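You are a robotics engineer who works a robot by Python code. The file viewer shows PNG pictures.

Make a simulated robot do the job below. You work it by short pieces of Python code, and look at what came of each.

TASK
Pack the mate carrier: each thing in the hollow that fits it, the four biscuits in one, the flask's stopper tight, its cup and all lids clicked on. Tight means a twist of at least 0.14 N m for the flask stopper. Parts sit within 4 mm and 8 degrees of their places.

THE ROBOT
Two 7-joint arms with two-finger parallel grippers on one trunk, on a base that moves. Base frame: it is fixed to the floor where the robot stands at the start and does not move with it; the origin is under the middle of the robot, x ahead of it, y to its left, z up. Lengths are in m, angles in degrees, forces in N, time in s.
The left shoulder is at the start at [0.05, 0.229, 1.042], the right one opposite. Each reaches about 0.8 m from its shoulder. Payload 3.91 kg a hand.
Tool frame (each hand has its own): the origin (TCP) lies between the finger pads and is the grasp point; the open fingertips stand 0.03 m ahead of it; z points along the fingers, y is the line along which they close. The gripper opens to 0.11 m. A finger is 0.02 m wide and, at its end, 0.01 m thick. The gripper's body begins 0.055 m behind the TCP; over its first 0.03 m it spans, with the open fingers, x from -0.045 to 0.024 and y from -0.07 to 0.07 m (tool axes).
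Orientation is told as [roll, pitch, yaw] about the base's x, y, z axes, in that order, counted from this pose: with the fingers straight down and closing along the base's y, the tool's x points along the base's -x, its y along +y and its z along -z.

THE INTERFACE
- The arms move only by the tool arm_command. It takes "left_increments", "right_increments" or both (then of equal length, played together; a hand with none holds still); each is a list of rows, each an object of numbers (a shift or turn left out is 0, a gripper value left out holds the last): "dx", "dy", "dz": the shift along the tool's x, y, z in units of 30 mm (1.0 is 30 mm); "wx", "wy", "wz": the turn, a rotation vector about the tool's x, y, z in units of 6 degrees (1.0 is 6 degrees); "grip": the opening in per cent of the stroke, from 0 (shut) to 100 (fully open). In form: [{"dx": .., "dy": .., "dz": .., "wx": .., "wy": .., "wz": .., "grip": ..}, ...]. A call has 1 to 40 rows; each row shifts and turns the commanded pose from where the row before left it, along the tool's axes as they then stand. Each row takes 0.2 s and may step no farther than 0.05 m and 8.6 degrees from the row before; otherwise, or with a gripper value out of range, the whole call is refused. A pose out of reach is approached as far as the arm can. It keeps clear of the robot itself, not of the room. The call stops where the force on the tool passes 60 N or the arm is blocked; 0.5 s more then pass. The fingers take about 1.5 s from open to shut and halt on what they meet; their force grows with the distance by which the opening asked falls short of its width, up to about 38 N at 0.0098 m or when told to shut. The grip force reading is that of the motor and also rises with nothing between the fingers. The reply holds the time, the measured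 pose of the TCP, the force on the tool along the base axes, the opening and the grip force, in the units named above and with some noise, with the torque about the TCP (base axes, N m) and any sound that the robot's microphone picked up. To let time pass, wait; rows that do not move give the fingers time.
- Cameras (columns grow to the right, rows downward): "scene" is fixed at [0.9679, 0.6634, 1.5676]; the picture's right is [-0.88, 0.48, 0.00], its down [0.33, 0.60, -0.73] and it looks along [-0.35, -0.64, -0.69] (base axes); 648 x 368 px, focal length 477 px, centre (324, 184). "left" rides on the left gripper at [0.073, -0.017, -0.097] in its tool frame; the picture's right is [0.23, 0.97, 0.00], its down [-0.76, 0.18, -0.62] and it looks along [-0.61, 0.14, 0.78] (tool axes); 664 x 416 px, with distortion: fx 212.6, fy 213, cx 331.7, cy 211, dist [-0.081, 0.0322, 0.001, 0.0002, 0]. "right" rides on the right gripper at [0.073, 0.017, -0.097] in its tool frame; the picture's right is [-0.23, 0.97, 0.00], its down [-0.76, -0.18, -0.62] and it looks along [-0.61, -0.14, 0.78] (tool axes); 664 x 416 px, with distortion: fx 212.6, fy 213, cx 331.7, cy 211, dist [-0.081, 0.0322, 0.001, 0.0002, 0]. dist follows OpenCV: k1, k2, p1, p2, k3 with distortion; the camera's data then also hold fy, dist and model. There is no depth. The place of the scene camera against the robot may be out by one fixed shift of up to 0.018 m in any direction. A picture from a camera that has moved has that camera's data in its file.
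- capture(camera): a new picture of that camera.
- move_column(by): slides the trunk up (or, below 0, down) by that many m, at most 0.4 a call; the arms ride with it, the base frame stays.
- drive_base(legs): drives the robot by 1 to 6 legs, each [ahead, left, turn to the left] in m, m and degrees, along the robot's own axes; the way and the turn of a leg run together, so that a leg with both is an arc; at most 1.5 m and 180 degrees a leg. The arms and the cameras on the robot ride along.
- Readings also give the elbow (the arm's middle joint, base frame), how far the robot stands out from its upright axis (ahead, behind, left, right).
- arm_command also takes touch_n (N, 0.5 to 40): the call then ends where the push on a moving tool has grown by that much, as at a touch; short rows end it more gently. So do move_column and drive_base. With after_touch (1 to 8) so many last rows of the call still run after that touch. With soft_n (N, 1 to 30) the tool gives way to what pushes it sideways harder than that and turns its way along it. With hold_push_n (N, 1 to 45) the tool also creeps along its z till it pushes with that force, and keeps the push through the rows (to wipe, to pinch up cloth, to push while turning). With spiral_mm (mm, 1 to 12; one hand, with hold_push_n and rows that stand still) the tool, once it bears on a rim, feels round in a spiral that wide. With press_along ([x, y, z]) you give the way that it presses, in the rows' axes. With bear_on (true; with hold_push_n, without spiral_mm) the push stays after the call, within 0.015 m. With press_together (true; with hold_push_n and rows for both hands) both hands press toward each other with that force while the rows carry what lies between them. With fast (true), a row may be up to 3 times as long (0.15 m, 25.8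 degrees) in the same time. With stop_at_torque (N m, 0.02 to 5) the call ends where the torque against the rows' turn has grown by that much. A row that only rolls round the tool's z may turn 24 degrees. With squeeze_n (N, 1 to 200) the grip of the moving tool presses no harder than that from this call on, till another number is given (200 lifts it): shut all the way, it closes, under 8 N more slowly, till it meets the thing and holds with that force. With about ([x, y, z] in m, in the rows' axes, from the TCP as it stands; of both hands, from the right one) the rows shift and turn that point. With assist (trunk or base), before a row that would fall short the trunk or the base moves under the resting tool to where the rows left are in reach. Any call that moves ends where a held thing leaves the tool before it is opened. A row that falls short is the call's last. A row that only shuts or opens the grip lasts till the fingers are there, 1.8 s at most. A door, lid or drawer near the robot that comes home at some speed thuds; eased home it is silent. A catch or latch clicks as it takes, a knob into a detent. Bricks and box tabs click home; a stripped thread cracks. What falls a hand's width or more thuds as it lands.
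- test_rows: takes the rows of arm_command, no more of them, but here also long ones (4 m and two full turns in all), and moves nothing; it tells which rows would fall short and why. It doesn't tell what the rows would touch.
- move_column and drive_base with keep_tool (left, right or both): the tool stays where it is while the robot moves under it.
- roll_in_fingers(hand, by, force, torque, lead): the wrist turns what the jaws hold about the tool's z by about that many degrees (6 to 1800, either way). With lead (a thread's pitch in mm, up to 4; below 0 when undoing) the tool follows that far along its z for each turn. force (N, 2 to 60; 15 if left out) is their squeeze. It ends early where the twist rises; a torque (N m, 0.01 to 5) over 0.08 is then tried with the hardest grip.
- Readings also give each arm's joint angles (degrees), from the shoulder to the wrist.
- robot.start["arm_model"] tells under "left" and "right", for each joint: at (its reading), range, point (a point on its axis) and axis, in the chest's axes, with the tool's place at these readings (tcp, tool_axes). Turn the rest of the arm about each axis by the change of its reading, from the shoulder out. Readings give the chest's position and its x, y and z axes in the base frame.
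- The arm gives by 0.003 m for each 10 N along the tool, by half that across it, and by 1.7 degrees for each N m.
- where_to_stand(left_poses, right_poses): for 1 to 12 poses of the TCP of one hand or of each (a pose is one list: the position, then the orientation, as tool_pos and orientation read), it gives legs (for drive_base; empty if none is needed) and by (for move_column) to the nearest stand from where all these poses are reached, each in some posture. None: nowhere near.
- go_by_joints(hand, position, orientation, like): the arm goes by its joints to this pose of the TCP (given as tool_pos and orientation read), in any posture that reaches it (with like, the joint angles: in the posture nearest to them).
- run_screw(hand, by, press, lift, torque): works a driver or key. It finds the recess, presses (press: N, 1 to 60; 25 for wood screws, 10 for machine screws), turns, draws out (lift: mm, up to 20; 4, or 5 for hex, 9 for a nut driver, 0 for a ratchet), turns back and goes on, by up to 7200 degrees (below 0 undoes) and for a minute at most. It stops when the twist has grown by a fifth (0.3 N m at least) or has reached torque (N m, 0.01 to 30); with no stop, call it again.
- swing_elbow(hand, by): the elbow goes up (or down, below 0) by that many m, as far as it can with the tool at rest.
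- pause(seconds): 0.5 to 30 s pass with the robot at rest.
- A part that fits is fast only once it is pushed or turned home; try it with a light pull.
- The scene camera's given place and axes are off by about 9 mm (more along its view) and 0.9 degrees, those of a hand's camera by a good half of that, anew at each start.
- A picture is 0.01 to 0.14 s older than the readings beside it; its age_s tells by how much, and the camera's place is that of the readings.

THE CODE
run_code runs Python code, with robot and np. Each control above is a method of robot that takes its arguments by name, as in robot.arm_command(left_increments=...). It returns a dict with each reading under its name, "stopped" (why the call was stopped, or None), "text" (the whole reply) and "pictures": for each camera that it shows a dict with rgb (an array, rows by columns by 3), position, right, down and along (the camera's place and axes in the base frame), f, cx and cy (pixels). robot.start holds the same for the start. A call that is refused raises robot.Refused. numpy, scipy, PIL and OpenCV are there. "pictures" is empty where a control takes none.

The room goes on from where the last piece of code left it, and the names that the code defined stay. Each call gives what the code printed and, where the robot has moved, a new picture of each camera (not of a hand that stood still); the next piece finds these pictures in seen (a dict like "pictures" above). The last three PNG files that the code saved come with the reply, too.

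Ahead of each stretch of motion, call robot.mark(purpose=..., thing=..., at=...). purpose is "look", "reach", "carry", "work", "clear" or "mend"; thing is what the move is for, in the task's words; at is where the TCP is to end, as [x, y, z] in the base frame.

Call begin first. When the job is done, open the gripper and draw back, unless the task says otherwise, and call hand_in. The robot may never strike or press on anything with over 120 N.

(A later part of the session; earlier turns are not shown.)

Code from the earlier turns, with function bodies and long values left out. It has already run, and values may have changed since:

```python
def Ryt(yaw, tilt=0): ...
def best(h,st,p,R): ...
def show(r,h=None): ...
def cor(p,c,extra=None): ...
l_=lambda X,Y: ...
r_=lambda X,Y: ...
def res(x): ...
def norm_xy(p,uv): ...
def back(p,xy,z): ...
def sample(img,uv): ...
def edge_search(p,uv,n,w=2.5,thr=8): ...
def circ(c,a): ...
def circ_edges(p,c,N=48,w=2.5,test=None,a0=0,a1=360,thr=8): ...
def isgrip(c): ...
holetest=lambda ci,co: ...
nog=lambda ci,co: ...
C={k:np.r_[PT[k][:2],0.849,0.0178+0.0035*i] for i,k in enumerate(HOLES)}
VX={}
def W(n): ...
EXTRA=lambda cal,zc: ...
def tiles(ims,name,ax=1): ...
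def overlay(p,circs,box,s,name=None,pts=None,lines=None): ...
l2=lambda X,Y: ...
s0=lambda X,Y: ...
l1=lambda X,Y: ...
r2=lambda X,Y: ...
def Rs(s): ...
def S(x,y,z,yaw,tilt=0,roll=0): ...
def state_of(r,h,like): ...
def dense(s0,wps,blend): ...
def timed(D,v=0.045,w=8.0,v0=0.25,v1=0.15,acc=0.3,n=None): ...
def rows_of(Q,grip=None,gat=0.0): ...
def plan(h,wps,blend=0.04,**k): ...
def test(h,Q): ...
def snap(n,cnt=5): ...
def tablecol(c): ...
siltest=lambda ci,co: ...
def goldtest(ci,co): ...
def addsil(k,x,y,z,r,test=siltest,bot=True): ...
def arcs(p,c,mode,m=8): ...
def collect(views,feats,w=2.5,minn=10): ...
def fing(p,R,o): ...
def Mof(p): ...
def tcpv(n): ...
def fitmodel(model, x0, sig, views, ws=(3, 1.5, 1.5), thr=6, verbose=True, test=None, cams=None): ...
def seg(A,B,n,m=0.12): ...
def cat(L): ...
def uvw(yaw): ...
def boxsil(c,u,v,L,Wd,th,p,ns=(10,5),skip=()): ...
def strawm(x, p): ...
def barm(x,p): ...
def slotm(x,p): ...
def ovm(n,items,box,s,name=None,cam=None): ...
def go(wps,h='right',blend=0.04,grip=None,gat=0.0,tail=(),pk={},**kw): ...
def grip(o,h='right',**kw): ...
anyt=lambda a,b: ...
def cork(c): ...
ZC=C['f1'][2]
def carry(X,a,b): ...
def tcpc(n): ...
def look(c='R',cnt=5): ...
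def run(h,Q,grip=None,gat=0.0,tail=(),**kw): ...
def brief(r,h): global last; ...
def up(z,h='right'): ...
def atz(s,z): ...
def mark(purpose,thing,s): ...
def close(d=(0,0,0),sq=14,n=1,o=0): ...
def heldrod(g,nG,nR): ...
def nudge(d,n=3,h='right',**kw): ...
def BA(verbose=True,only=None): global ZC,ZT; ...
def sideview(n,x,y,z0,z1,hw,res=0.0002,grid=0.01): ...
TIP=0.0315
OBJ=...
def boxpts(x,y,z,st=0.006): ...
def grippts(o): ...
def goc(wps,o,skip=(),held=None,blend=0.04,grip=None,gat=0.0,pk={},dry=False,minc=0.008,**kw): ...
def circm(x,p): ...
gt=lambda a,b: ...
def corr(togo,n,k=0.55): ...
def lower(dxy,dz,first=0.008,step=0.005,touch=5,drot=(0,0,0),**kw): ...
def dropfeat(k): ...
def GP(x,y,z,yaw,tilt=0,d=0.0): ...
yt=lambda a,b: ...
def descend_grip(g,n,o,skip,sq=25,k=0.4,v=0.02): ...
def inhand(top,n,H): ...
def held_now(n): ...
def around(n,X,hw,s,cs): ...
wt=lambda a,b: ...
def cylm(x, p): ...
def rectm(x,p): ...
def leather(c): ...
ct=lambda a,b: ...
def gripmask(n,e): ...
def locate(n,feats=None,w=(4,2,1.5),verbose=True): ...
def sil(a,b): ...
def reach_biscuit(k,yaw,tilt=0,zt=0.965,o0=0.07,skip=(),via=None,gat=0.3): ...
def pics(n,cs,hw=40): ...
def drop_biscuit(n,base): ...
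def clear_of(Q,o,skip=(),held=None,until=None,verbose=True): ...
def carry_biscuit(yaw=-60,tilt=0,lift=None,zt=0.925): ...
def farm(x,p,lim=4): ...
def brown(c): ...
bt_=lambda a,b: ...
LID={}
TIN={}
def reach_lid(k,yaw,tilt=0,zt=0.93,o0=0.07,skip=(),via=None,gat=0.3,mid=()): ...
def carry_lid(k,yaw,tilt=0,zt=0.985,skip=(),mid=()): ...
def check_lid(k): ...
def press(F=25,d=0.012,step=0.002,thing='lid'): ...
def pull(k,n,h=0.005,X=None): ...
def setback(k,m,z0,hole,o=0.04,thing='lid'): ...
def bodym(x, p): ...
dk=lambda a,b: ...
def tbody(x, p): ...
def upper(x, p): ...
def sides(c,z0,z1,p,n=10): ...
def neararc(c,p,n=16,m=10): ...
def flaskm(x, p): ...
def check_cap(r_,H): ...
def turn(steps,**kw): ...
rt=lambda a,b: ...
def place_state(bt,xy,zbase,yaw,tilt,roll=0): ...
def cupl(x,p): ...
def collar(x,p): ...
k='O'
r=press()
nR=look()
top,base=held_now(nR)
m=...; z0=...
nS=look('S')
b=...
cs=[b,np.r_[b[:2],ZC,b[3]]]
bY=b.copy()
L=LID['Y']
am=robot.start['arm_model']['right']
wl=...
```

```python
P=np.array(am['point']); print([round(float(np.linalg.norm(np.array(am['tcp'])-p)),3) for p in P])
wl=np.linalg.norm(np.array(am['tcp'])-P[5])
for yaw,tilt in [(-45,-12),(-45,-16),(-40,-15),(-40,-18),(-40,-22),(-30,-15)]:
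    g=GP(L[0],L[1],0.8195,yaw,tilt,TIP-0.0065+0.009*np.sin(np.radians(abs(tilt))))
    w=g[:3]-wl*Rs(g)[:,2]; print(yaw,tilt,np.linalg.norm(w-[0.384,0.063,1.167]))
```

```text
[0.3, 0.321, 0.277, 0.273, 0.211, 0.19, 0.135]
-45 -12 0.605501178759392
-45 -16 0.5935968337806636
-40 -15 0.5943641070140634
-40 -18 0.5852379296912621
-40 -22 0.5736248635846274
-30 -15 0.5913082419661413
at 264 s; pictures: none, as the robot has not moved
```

```python
r=setback('O',m,z0,'n1')
LID['Y'][2]=0.8107; L=LID['Y']; yaw,tilt=-40,-19
g=GP(L[0],L[1],0.8195,yaw,tilt,TIP-0.0065+0.009*np.sin(np.radians(abs(tilt))))
goc([up(0.98),atz(g,0.93),g],0.04,skip=['lidY','orange'],blend=[(0.04,0.05),(0.08,0.06)],dry=True)
tt,bt=reach_lid('Y',yaw,tilt,zt=0.98,o0=0.04,skip=['orange'],via=atz(g,0.93)); dropfeat('lidY'); print(tt,bt)
```

```text
right t 265.0 | pos [0.6487 0.251  0.9207] [-51.9   0.   -0.1] dev mm [ 0.5 -2.3 -1.3] F [0.4, 0.3, 0.1] T [0.0, -0.03, -0.01] open 0.0398 gf 0.2 
   elbow [0.6763, -0.0461, 1.1552] q [88.5, 38.3, -99.5, 123.0, -96.8, 81.8, -28.6] chest z 1.1662
   >> left_mean force: [-0.02, -0.07, 0.31]
   >> right_mean force: [-0.03, 0.0, 0.81]
clearance: ['yerba 25mm@[0.65 0.25 0.93]', 'carrier 40mm@[0.65 0.25 0.93]', 'teal 43mm@[0.65 0.25 0.93]', 'bisc 59mm@[0.65 0.25 0.93]']
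17 every row is in reach
clearance: ['lidY 13mm@[ 0.98 -0.13  0.87]', 'yerba 25mm@[0.65 0.25 0.93]', 'carrier 40mm@[0.65 0.25 0.93]', 'teal 43mm@[0.65 0.25 0.93]']
right t 268.5 | pos [ 0.9765 -0.1276  0.8705] [-40.  -18.7  -0.2] dev mm [ 0.  -2.3 -2. ] F [0.6, 0.7, -0.4] T [0.04, 0.0, -0.01] open 0.0398 gf 0.0 
   elbow [0.6391, -0.1111, 1.1333] q [79.6, 51.5, -98.2, 45.8, -98.7, 61.7, -126.1] chest z 1.1717
R98 tcp by cam [ 0.9759 -0.1284  0.8699] vs cmd [-0.5 -3.  -2.6]
R98 located [ 0.9764 -0.1277  0.8694] [ 0.6 -0.5  0.1  0.8  0.9  0.3] lidY:23/0.16
lid [ 0.9819 -0.1306  0.8106  0.0326  0.7987] sd [0.0002 0.0001 0.0002 0.0001 0.0001] R98:42/0.23
shift [-0.0009  0.0009 -0.0001 -0.0001  0.    ]
clearance: ['carrier 155mm@[ 0.98 -0.12  0.85]', 'bisc 252mm@[ 0.98 -0.12  0.85]', 'yerba 307mm@[ 0.98 -0.12  0.85]', 'orange 341mm@[ 0.98 -0.12  0.85]']
right t 270.0 | pos [ 0.9756 -0.1252  0.8464] [-40.1 -18.8  -0.4] dev mm [ 0.1 -1.6 -2. ] F [-0.5, -0.2, 0.1] T [0.02, -0.01, 0.02] open 0.0201 gf 37.7 
   elbow [0.6419, -0.104, 1.1204] q [76.9, 50.2, -98.1, 44.1, -98.4, 59.1, -125.8] chest z 1.1717
   >> left_mean force: [0.16, 0.02, 0.13]
   >> right_mean force: [-0.17, 0.14, 0.05]
R99 tcp by cam [ 0.9745 -0.1242  0.8464] vs cmd [-1.  -0.6 -2. ]
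R99 located [ 0.975  -0.1252  0.8472] [-0.2  1.1  0.5 -1.5 -0.2 -0. ] lidY_b:11/0.17
held [ 0.9828 -0.1315  0.8117  0.0327  0.7989] sd [0.0003 0.0005 0.0005 0.0001 0.0008] R99:29/0.13
in hand top [ 1.9 -0.  36.8] base [ 5.8 -0.  48.2]
[ 0.0019 -0.      0.0368] [ 0.0058 -0.      0.0482]
at 270 s; pictures: scene, right, a.png
```

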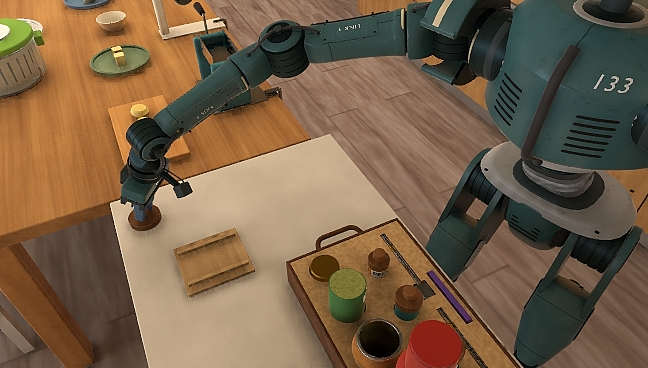

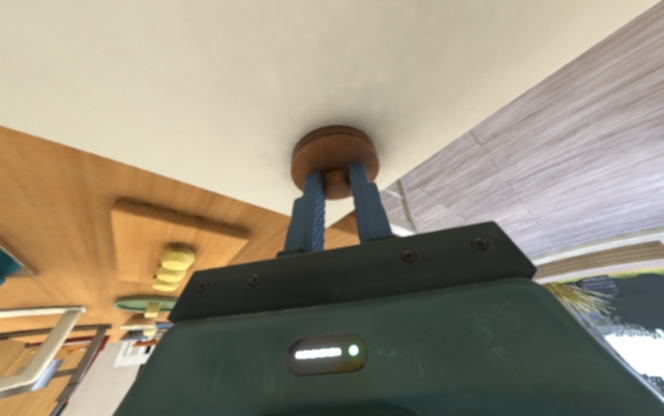

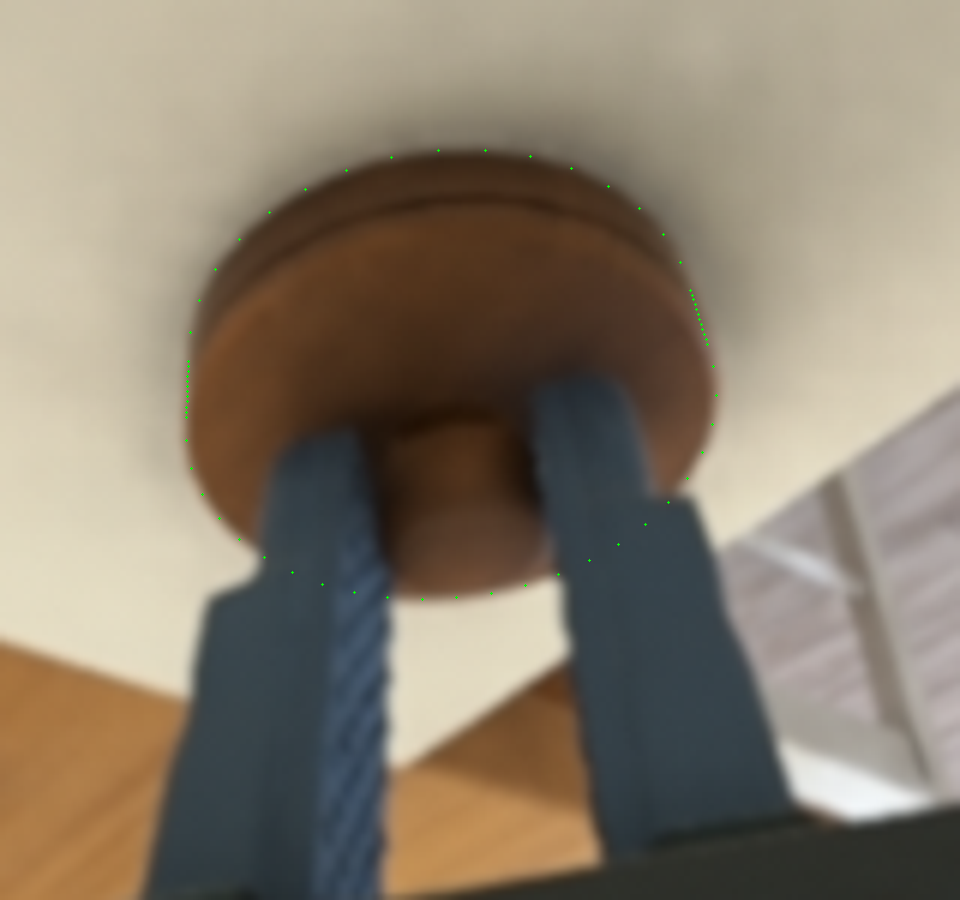

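```python
k='Y'; nR,top,base=carry_lid('Y',-40,-18.8,zt=1.012,skip=['yerba'])
```

```text
clearance: ['gourd 34mm@[0.73 0.3  0.98]', 'teal 48mm@[0.73 0.3  0.98]', 'orange 49mm@[0.73 0.3  0.98]', 'neck 61mm@[0.73 0.3  0.98]']
right t 273.8 | pos [0.7231 0.2951 0.9788] [-40.1 -18.8  -0.4] dev mm [-2.3 -1.7  1.4] F [0.0, -0.2, 0.5] T [0.01, -0.01, 0.02] open 0.0201 gf 37.6 
   elbow [0.6957, 0.0377, 1.1965] q [95.9, 22.7, -98.6, 106.5, -99.5, 96.1, -42.4] chest z 1.1693
R100 tcp by cam [0.7225 0.2964 0.9787] vs cmd [-2.9 -0.4  1.3]
R100 located [0.7225 0.2962 0.9793] [-0.1  0.6 -0.2 -0.3  0.1 -0.7] rect:39/0.11
top [0.7303 0.2899 0.9438] base [0.7303 0.2899 0.9318] tin [0.7325 0.2901 0.9213 0.0296] lean [-0.1659 -0.1928]
L42 located [0.5979 0.6959 0.9872] [-0.8  0.9  0.3 -3.4 -1.9 -0.1] rect:56/0.17
at 274 s; pictures: scene, right, a.png, b.png
```

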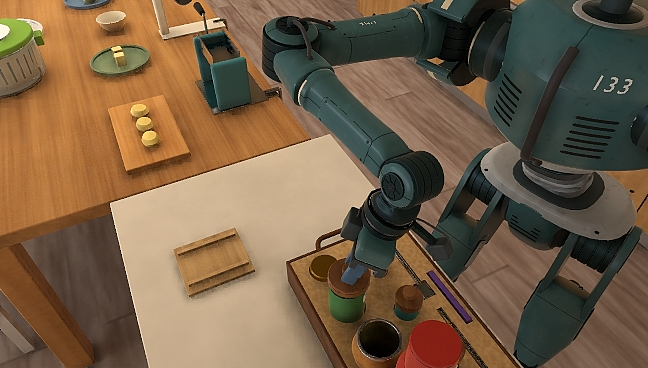

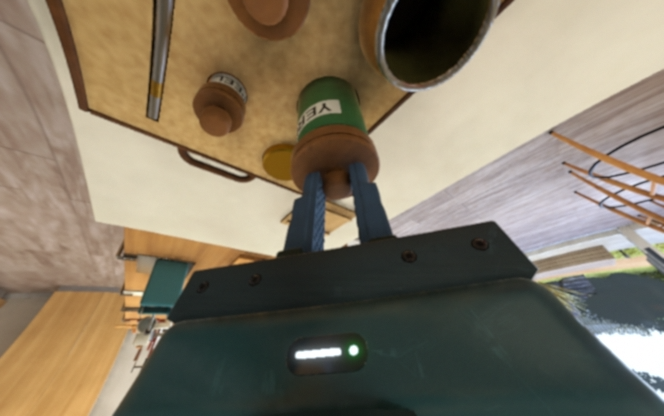

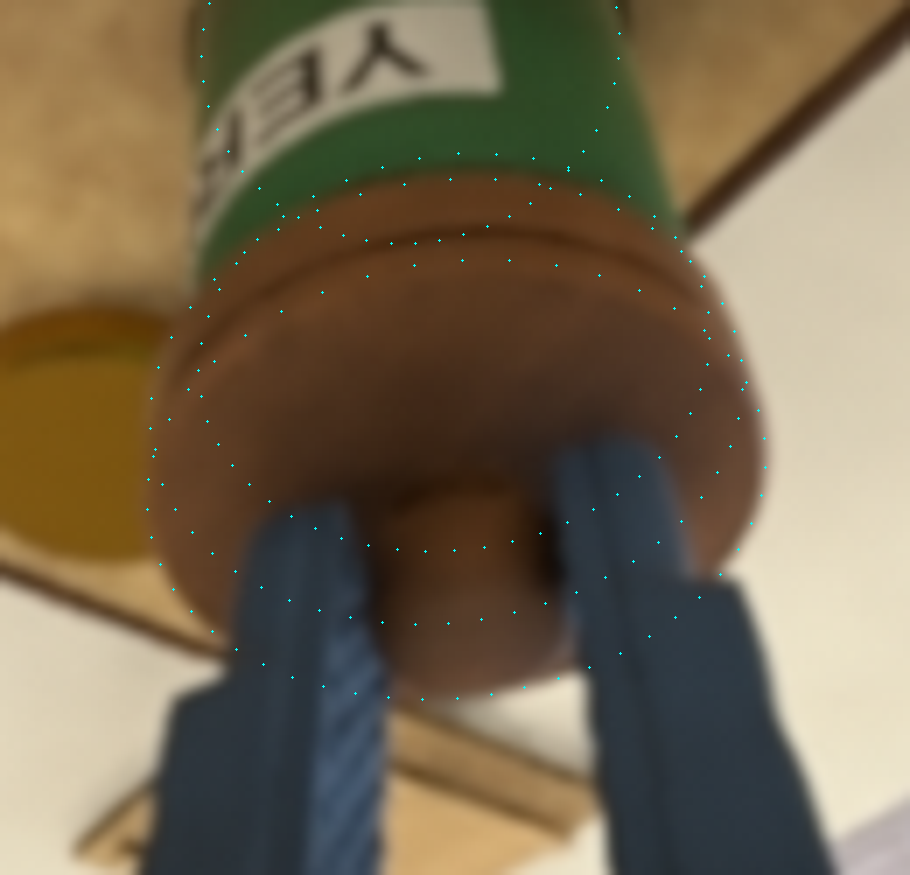

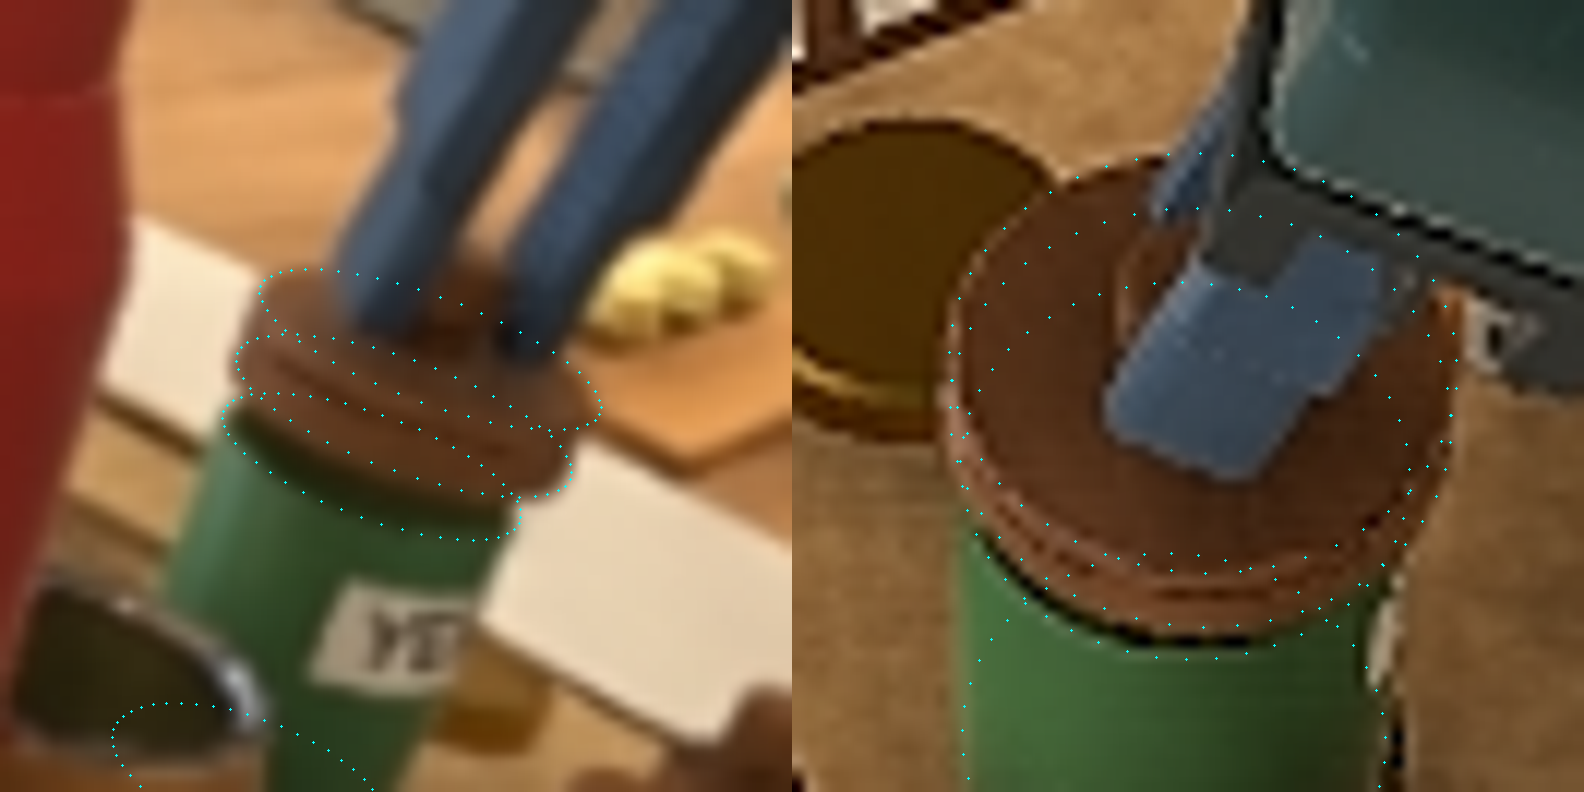

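```python
r=lower(corr(TIN[k][:3]-base,nR),base[2]-TIN[k][2]+0.012,first=0.007,step=0.003,touch=5); snap='snap' in r['text']; nR,top,base=check_lid(k)
```

```text
to go [  2.2   0.2 -10.5] corr [ 0.8 -0. ]
right t 275.9 | pos [0.7258 0.2944 0.9624] [-40.1 -18.8  -0.4] dev mm [-0.4 -2.4  7.5] F [-0.3, -0.4, 1.1] T [0.04, -0.03, -0.02] open 0.0201 gf 38.2 
   elbow [0.6968, 0.0382, 1.1885] q [94.3, 22.7, -99.9, 106.3, -101.4, 94.7, -42.3] chest z 1.1692
   >> stopped in row 8 (right hand): the force on the tool changed by as much as was asked; the commanded pose now lies on the row's line, as far along as the tool got
R101 tcp by cam [0.7243 0.2954 0.9616] vs cmd [-1.9 -1.4 -0.8]
R101 located [0.724  0.2957 0.9626] [ 0.   0.7 -0.9  0.1 -0.8  0.2] rect:39/0.09
top [0.7317 0.2893 0.9271] base [0.7318 0.2894 0.9151] tin [0.7325 0.2901 0.9213 0.0296] lean [-0.1797 -0.2051]
L43 located [0.5977 0.6961 0.9872] [-0.9  1.   0.1 -3.3 -2.  -0.4] rect:58/0.09
at 276 s; pictures: scene, right, a.png, b.png
```

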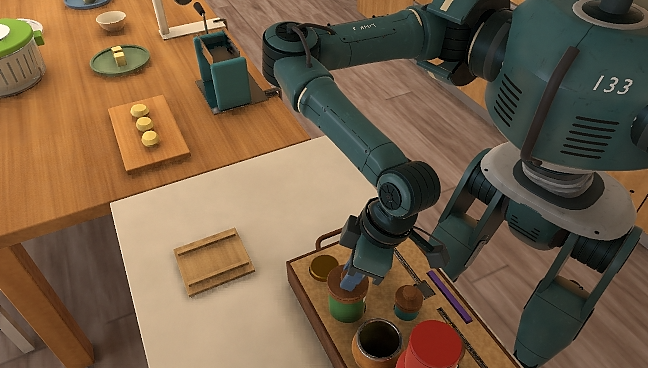

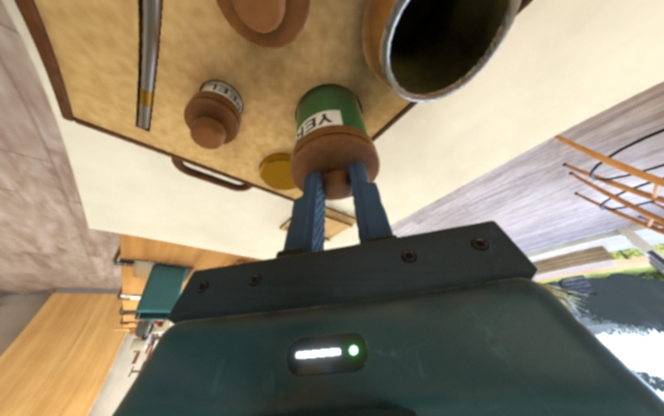

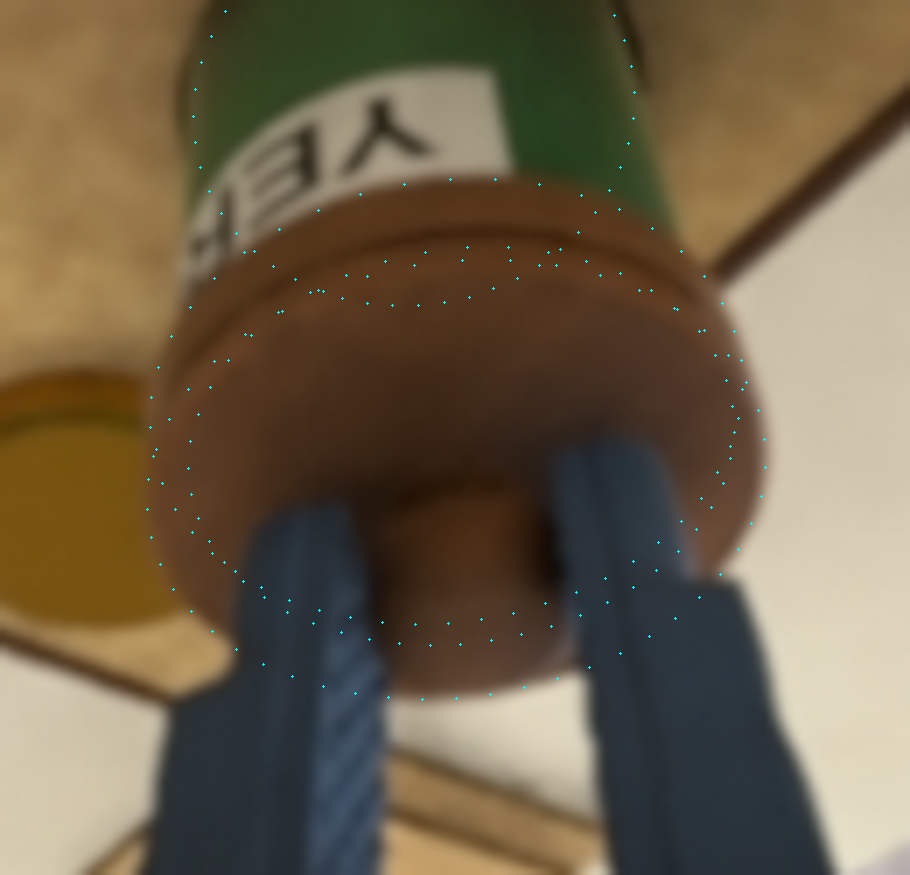

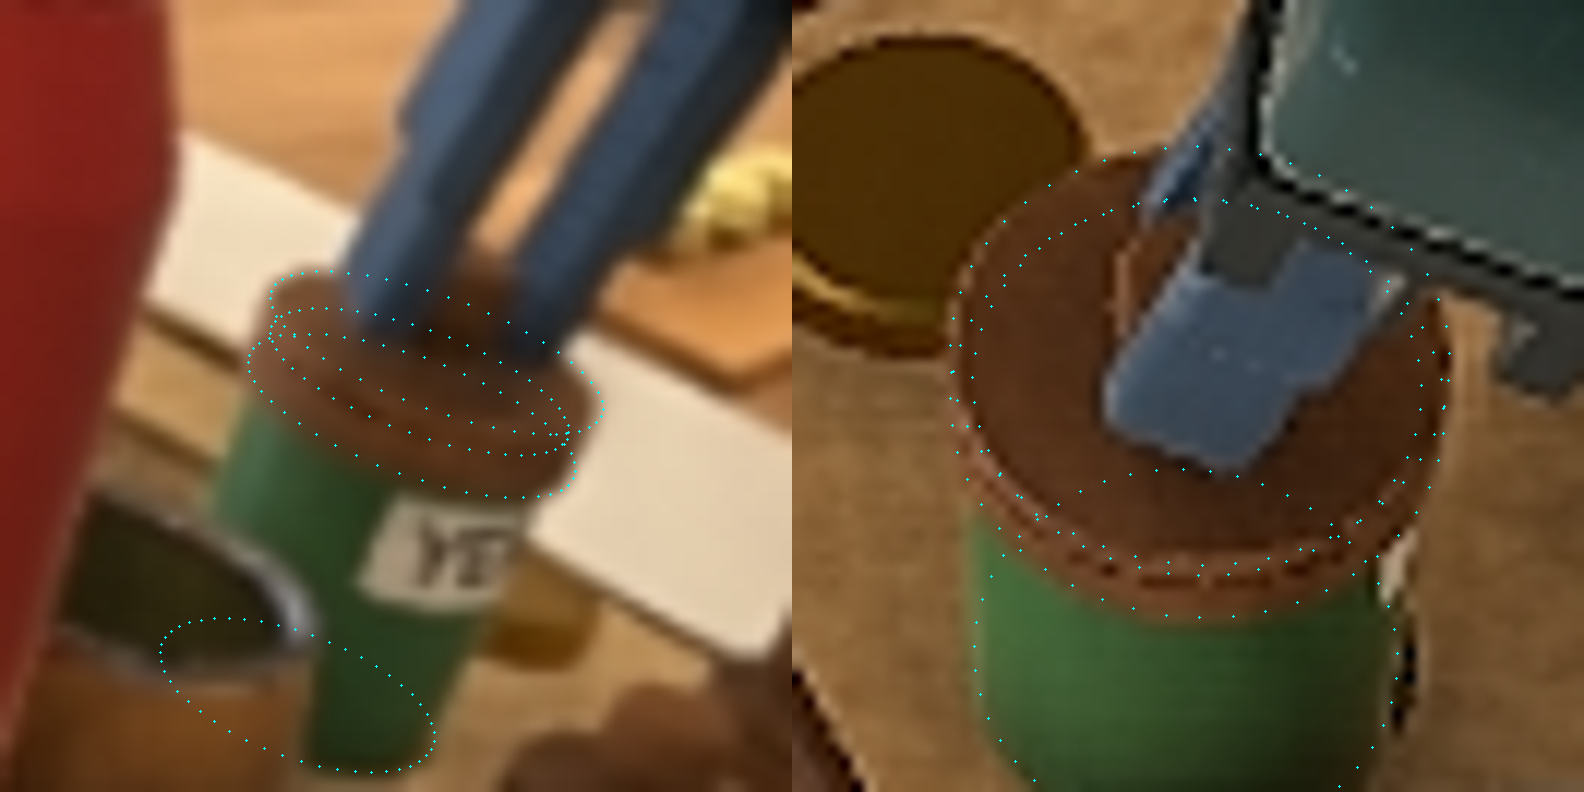

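```python
r=press(); nR=look(); locate(nR); top,base=held_now(nR); print(base, TIN[k][2]-base[2])
if 'snap' in r['text']: z0,m=pull(k,nR)
```

```text
right t 277.4 | pos [0.7251 0.2951 0.9603] [-40.3 -19.4  -0.8] dev mm [-1.1 -1.7  9.9] F [-1.0, -3.0, 21.5] T [-0.13, -0.1, -0.05] open 0.0202 gf 37.1 
   elbow [0.6951, 0.0405, 1.1883] q [93.9, 22.4, -100.2, 106.1, -102.3, 94.6, -41.9] chest z 1.1701
   >> heard: snap
R102 tcp by cam [0.7245 0.2949 0.9596] vs cmd [-1.7 -1.9  9.2]
R102 located [0.7239 0.2958 0.9607] [ 0.2  0.5 -1.5  1.4 -0.9  0.7] rect:38/0.12
[0.7323 0.2895 0.9133] 0.008026925218550085
right t 278.5 | pos [0.7243 0.2944 0.9652] [-40.1 -18.7  -0.2] dev mm [-1.9 -2.4 -1.5] F [0.5, 0.0, -2.3] T [0.03, 0.01, -0.01] open 0.0201 gf 38.0 
   elbow [0.696, 0.0383, 1.1908] q [94.4, 22.8, -99.6, 106.2, -101.1, 95.0, -42.5] chest z 1.1698
   >> left_mean force: [0.19, 0.24, 0.1]
   >> right_mean force: [-0.09, -0.62, -1.4]
R103 tcp by cam [0.7249 0.2955 0.9639] vs cmd [-1.4 -1.3 -2.8]
R103 located [0.7245 0.2958 0.9647] [ 0.   0.4 -0.8  0.1 -0.6  0.7] rect:38/0.09
hand rose mm 3.9770317170344516
at 279 s; pictures: scene, a.png
```

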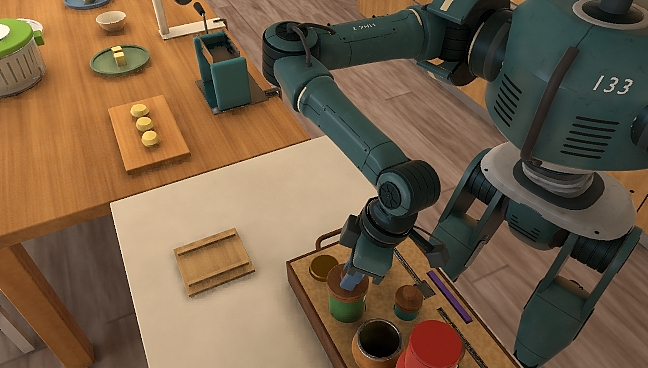

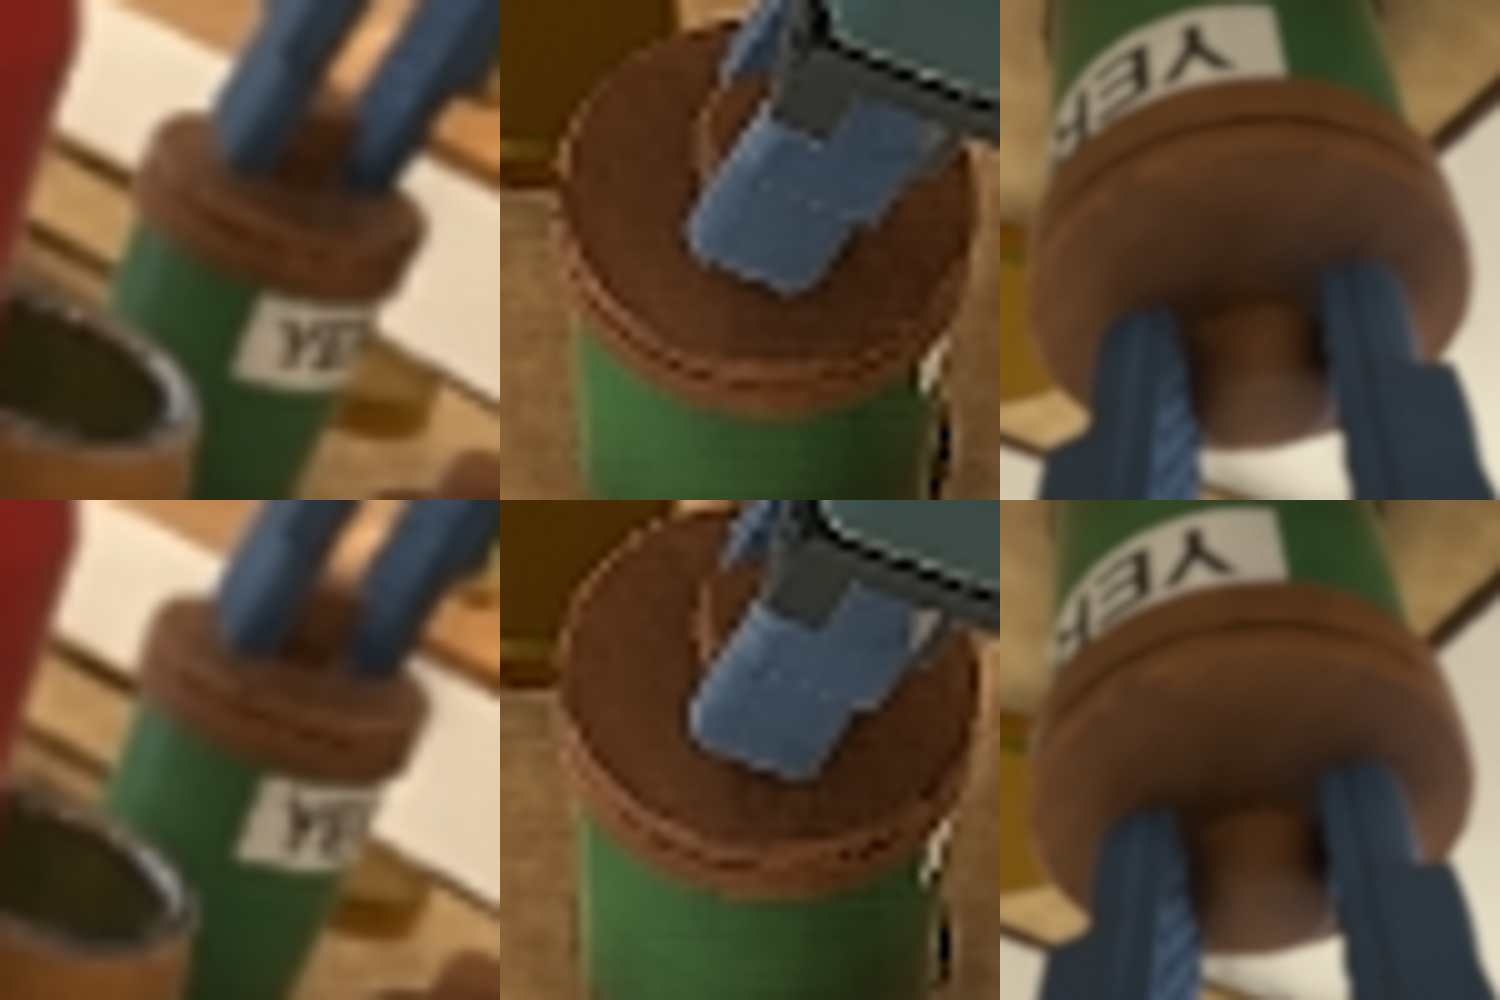

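```python
r=setback('Y',m,z0,'f2',o=0.045)
OBJ['yerba']=(0.7322,0.2902,0.033,0.941)
e=S(0.68,0.20,1.08,-40,-10); mark('clear','mate carrier',e)
goc([up(1.03),e],0.045,skip=['yerba'],blend=[(0.03,0.05)],grip=0.08,gat=0.4)
nR=look(); locate(nR); nS=look('S'); nL=look('L'); VX[nL]=VX['L43']; locate(nL)
overlay(W(nS),[],(270,200,530,368),5,'a.png'); overlay(W(nL),[],(120,0,620,300),3,'b.png'); overlay(W(nR),[],(180,0,480,200),4,'c.png');
```

```text
right t 279.8 | pos [0.7244 0.2967 0.9626] [-40.1 -18.7  -0.2] dev mm [-1.6 -0.8  0.2] F [0.7, 0.5, -0.2] T [0.01, -0.02, 0.02] open 0.045 gf 0.1 
   elbow [0.6952, 0.0401, 1.1863] q [94.2, 22.5, -99.8, 105.9, -101.3, 94.8, -42.3] chest z 1.1698
   >> left_mean force: [-0.1, -0.11, -0.08]
   >> right_mean force: [-0.28, -0.01, -0.81]
clearance: ['gourd 39mm@[0.73 0.3  0.97]', 'orange 51mm@[0.73 0.3  0.97]', 'neck 58mm@[0.73 0.3  0.97]', 'flask 62mm@[0.73 0.3  0.97]']
right t 281.6 | pos [0.6775 0.1977 1.0786] [-39.7 -10.2  -0.2] dev mm [-2.5 -2.3 -1.4] F [-0.5, -1.0, 0.0] T [-0.03, 0.01, 0.0] open 0.08 gf 0.0 
   elbow [0.6552, -0.077, 1.2286] q [104.1, 44.9, -85.8, 124.1, -81.3, 102.9, -47.0] chest z 1.1698
R104 tcp by cam [0.6762 0.2001 1.0793] vs cmd [-3.8  0.1 -0.7]
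R104 located [0.677  0.1996 1.0792] [ 0.2  0.3  0.7 -1.9  0.1  1. ] rect:49/0.10
L46 located [0.5979 0.6955 0.9868] [-0.2  0.6  0.1 -2.6 -0.3  0.1] rect:54/0.13
at 282 s; pictures: scene, right, a.png, b.png, c.png
```

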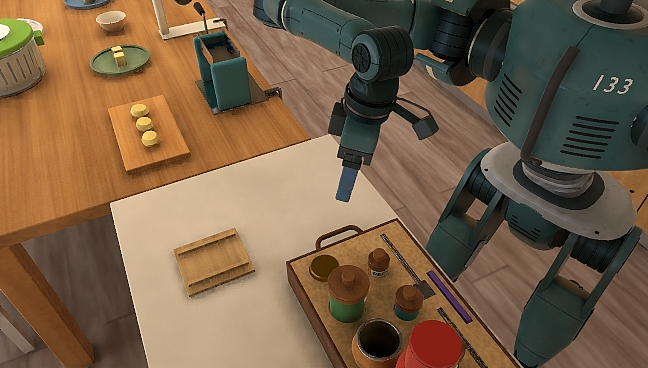

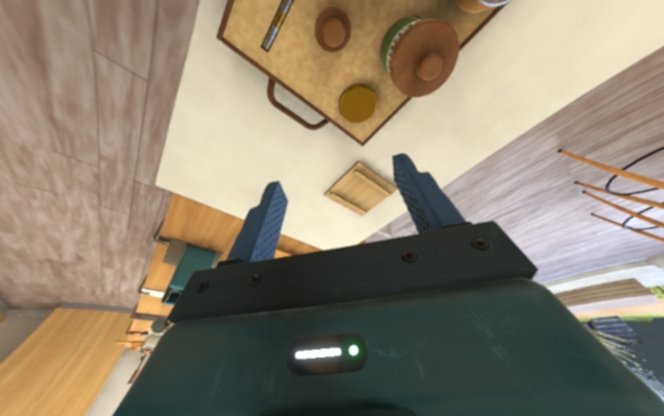

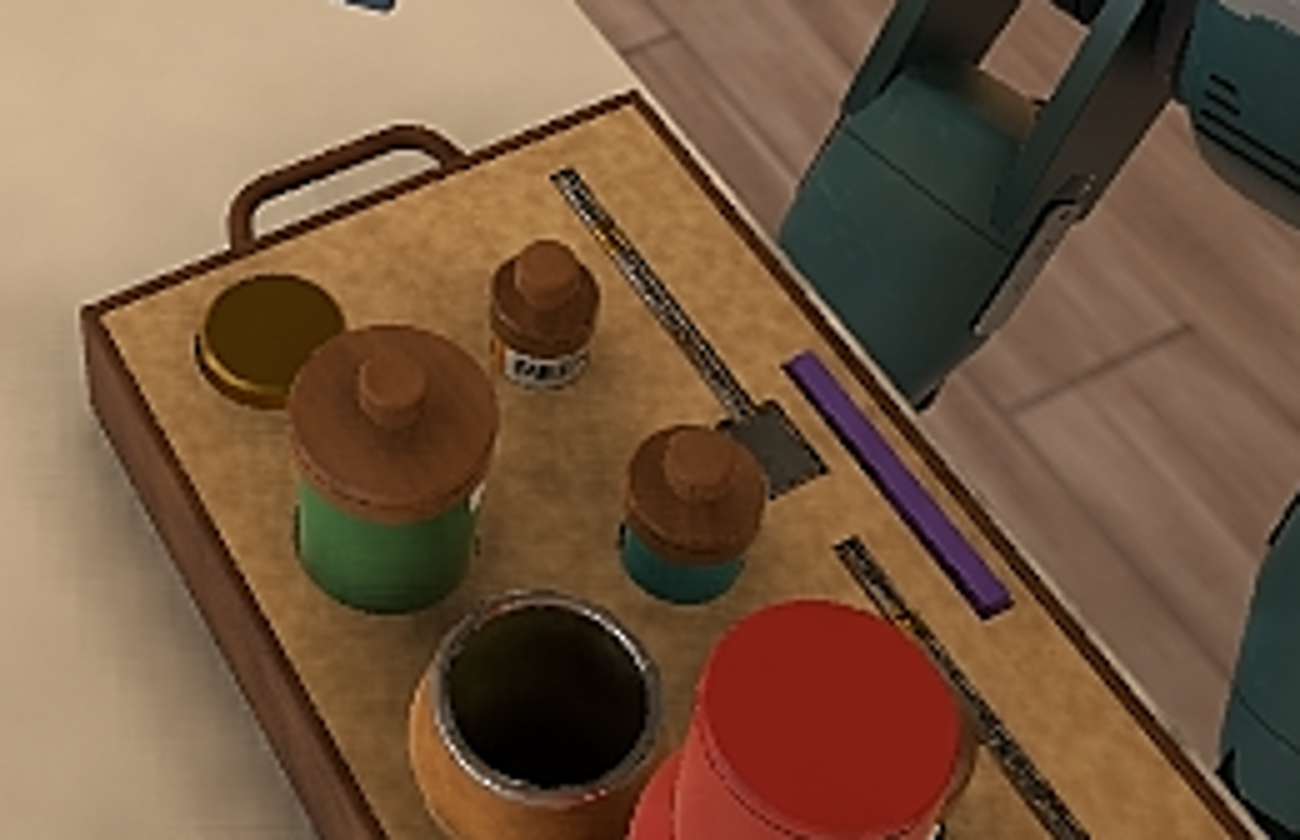

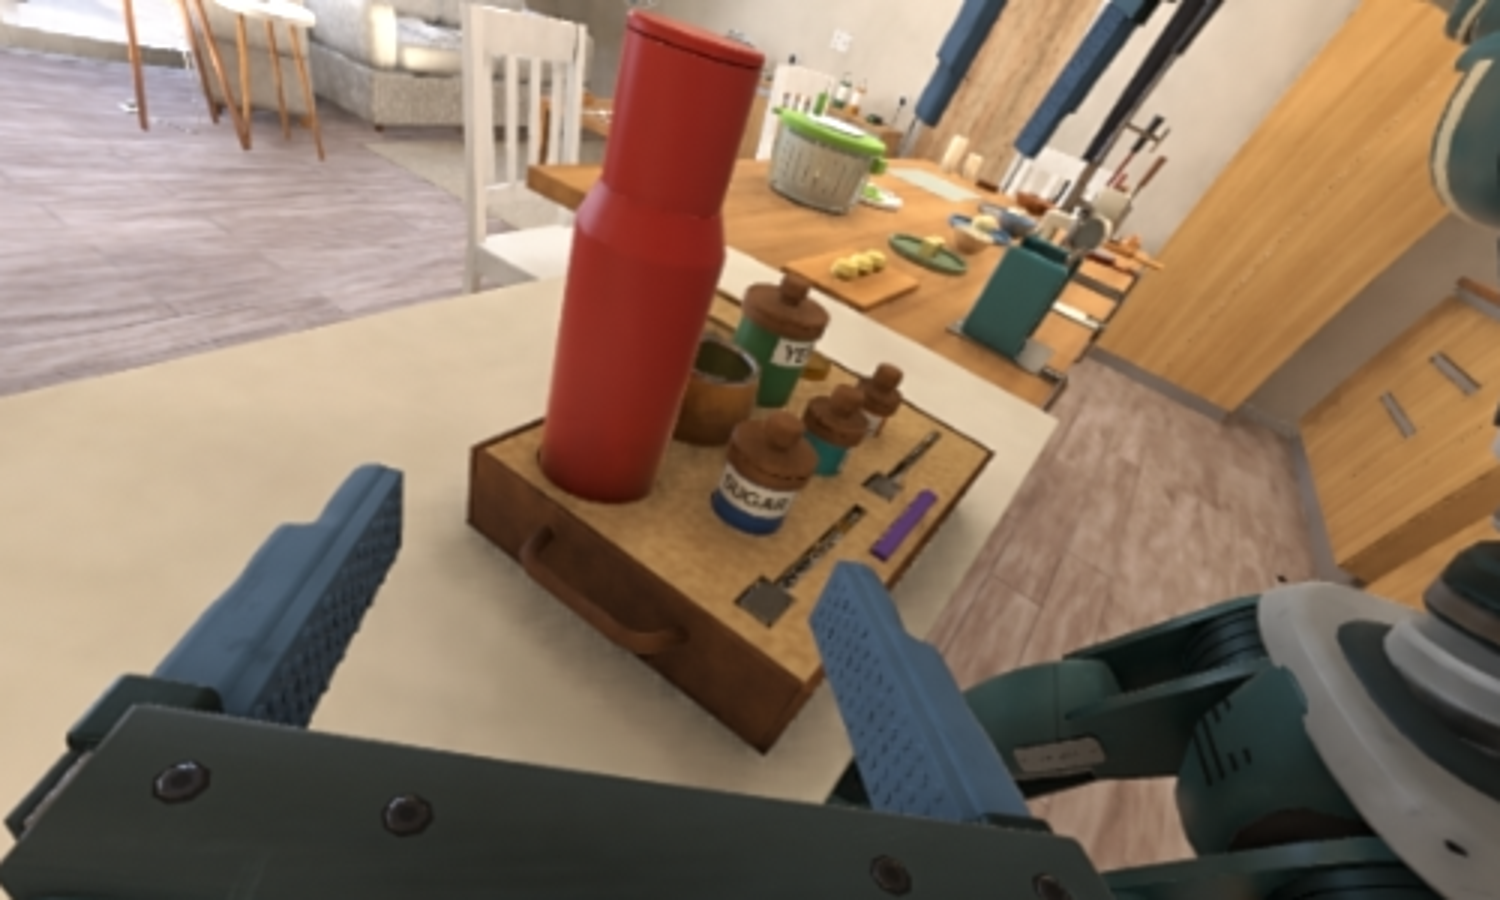

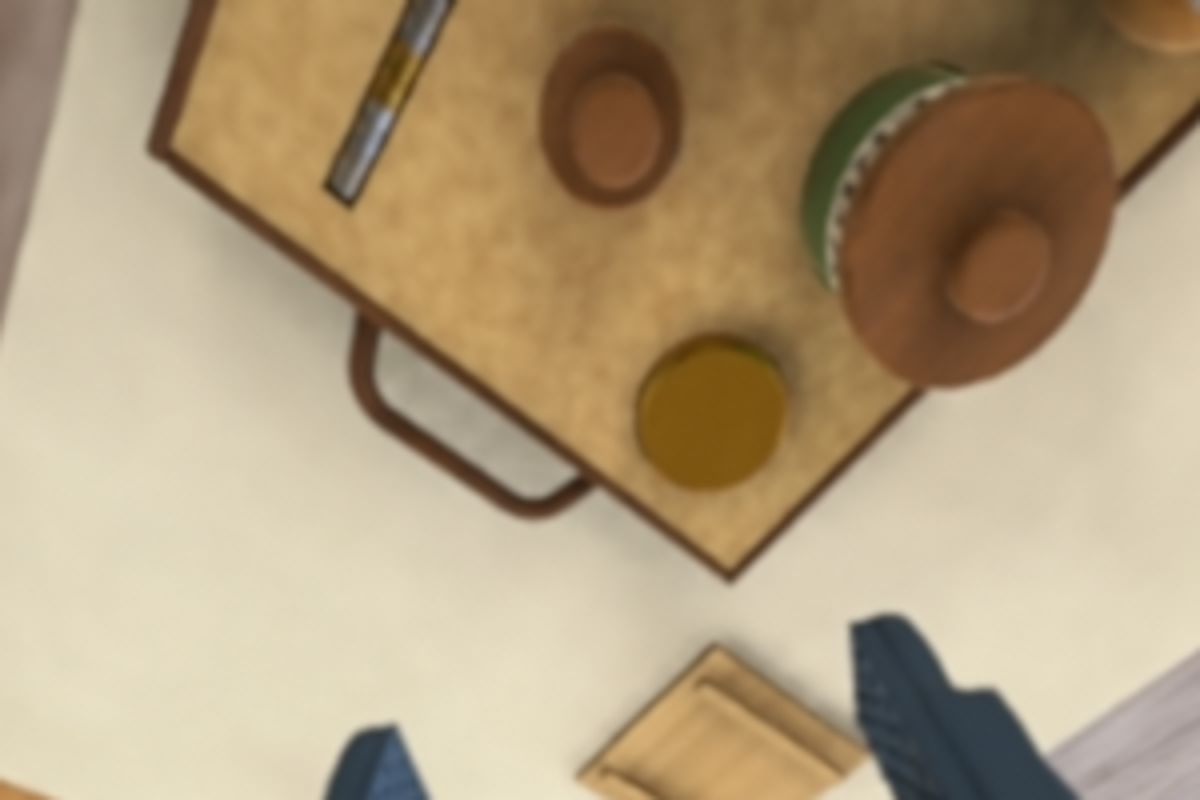

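```python
ims=[]
for k,h,vs in (('Y','f2',[nR,nS,nL]),('O','n1',[nR,nS]),('T','n2',['R94',nS]),('S','n3',['R91',nL])):
    zt=TIN[k][2]+0.003
    b=fitmodel(cylm,np.r_[C[h][:2],zt,LID[k][3],zt-0.012],[.003,.003,.002,.0002,.002],vs,ws=(3,2,1.5),verbose=k)
    print(k,'off hollow mm',np.round((b[:2]-C[h][:2])*1e3,1),'height vs seated mm',round(((b[2]+b[4])/2-(zt-0.006))*1e3,1))
    v=nL if k=='S' else nS
    ims.append(around(v,b[:3],30,7,[np.r_[b[:3],b[3]],np.r_[b[:2],b[4],b[3]]]))
tiles(ims,'a.png')
```

```text
Y [0.731  0.291  0.926  0.0327 0.9128] sd [0.0001 0.0001 0.0002 0.0001 0.0003] R104:49/0.37 S49:63/0.43 L46:60/0.30
Y off hollow mm [-0.8  0.5] height vs seated mm 1.1
O [0.6462 0.2531 0.8891 0.0187 0.8764] sd [0.0001 0.0001 0.0005 0.0001 0.0006] R104:64/0.42 S49:59/0.44
O off hollow mm [-0.1 -0.5] height vs seated mm 0.8
T [0.6485 0.3439 0.8954 0.0222 0.8818] sd [0.0001 0.0001 0.0003 0.0001 0.0006] R94:41/0.61 S49:62/0.33
T off hollow mm [-1.   0.2] height vs seated mm 1.2
S [0.6534 0.4425 0.9022 0.026  0.8892] sd [0.0001 0.0001 0.0002 0.0001 0.0003] R91:29/0.55 L46:63/0.41
S off hollow mm [ 0.2 -1.2] height vs seated mm 0.0
at 282 s; pictures: a.png
```

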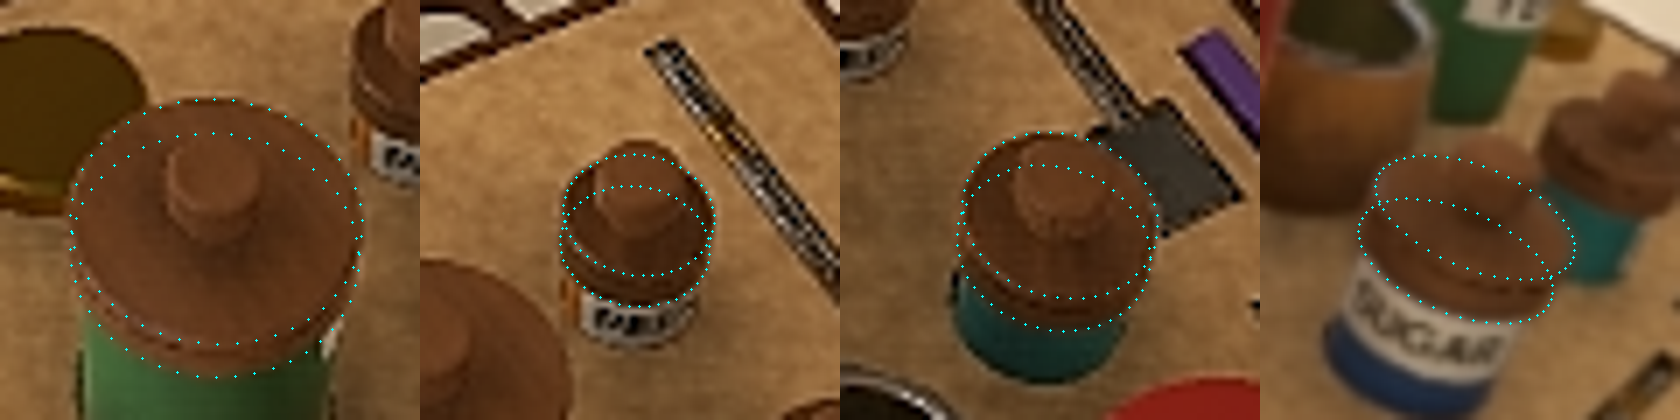

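Request:
hand_in()

```text
Handed in.
```

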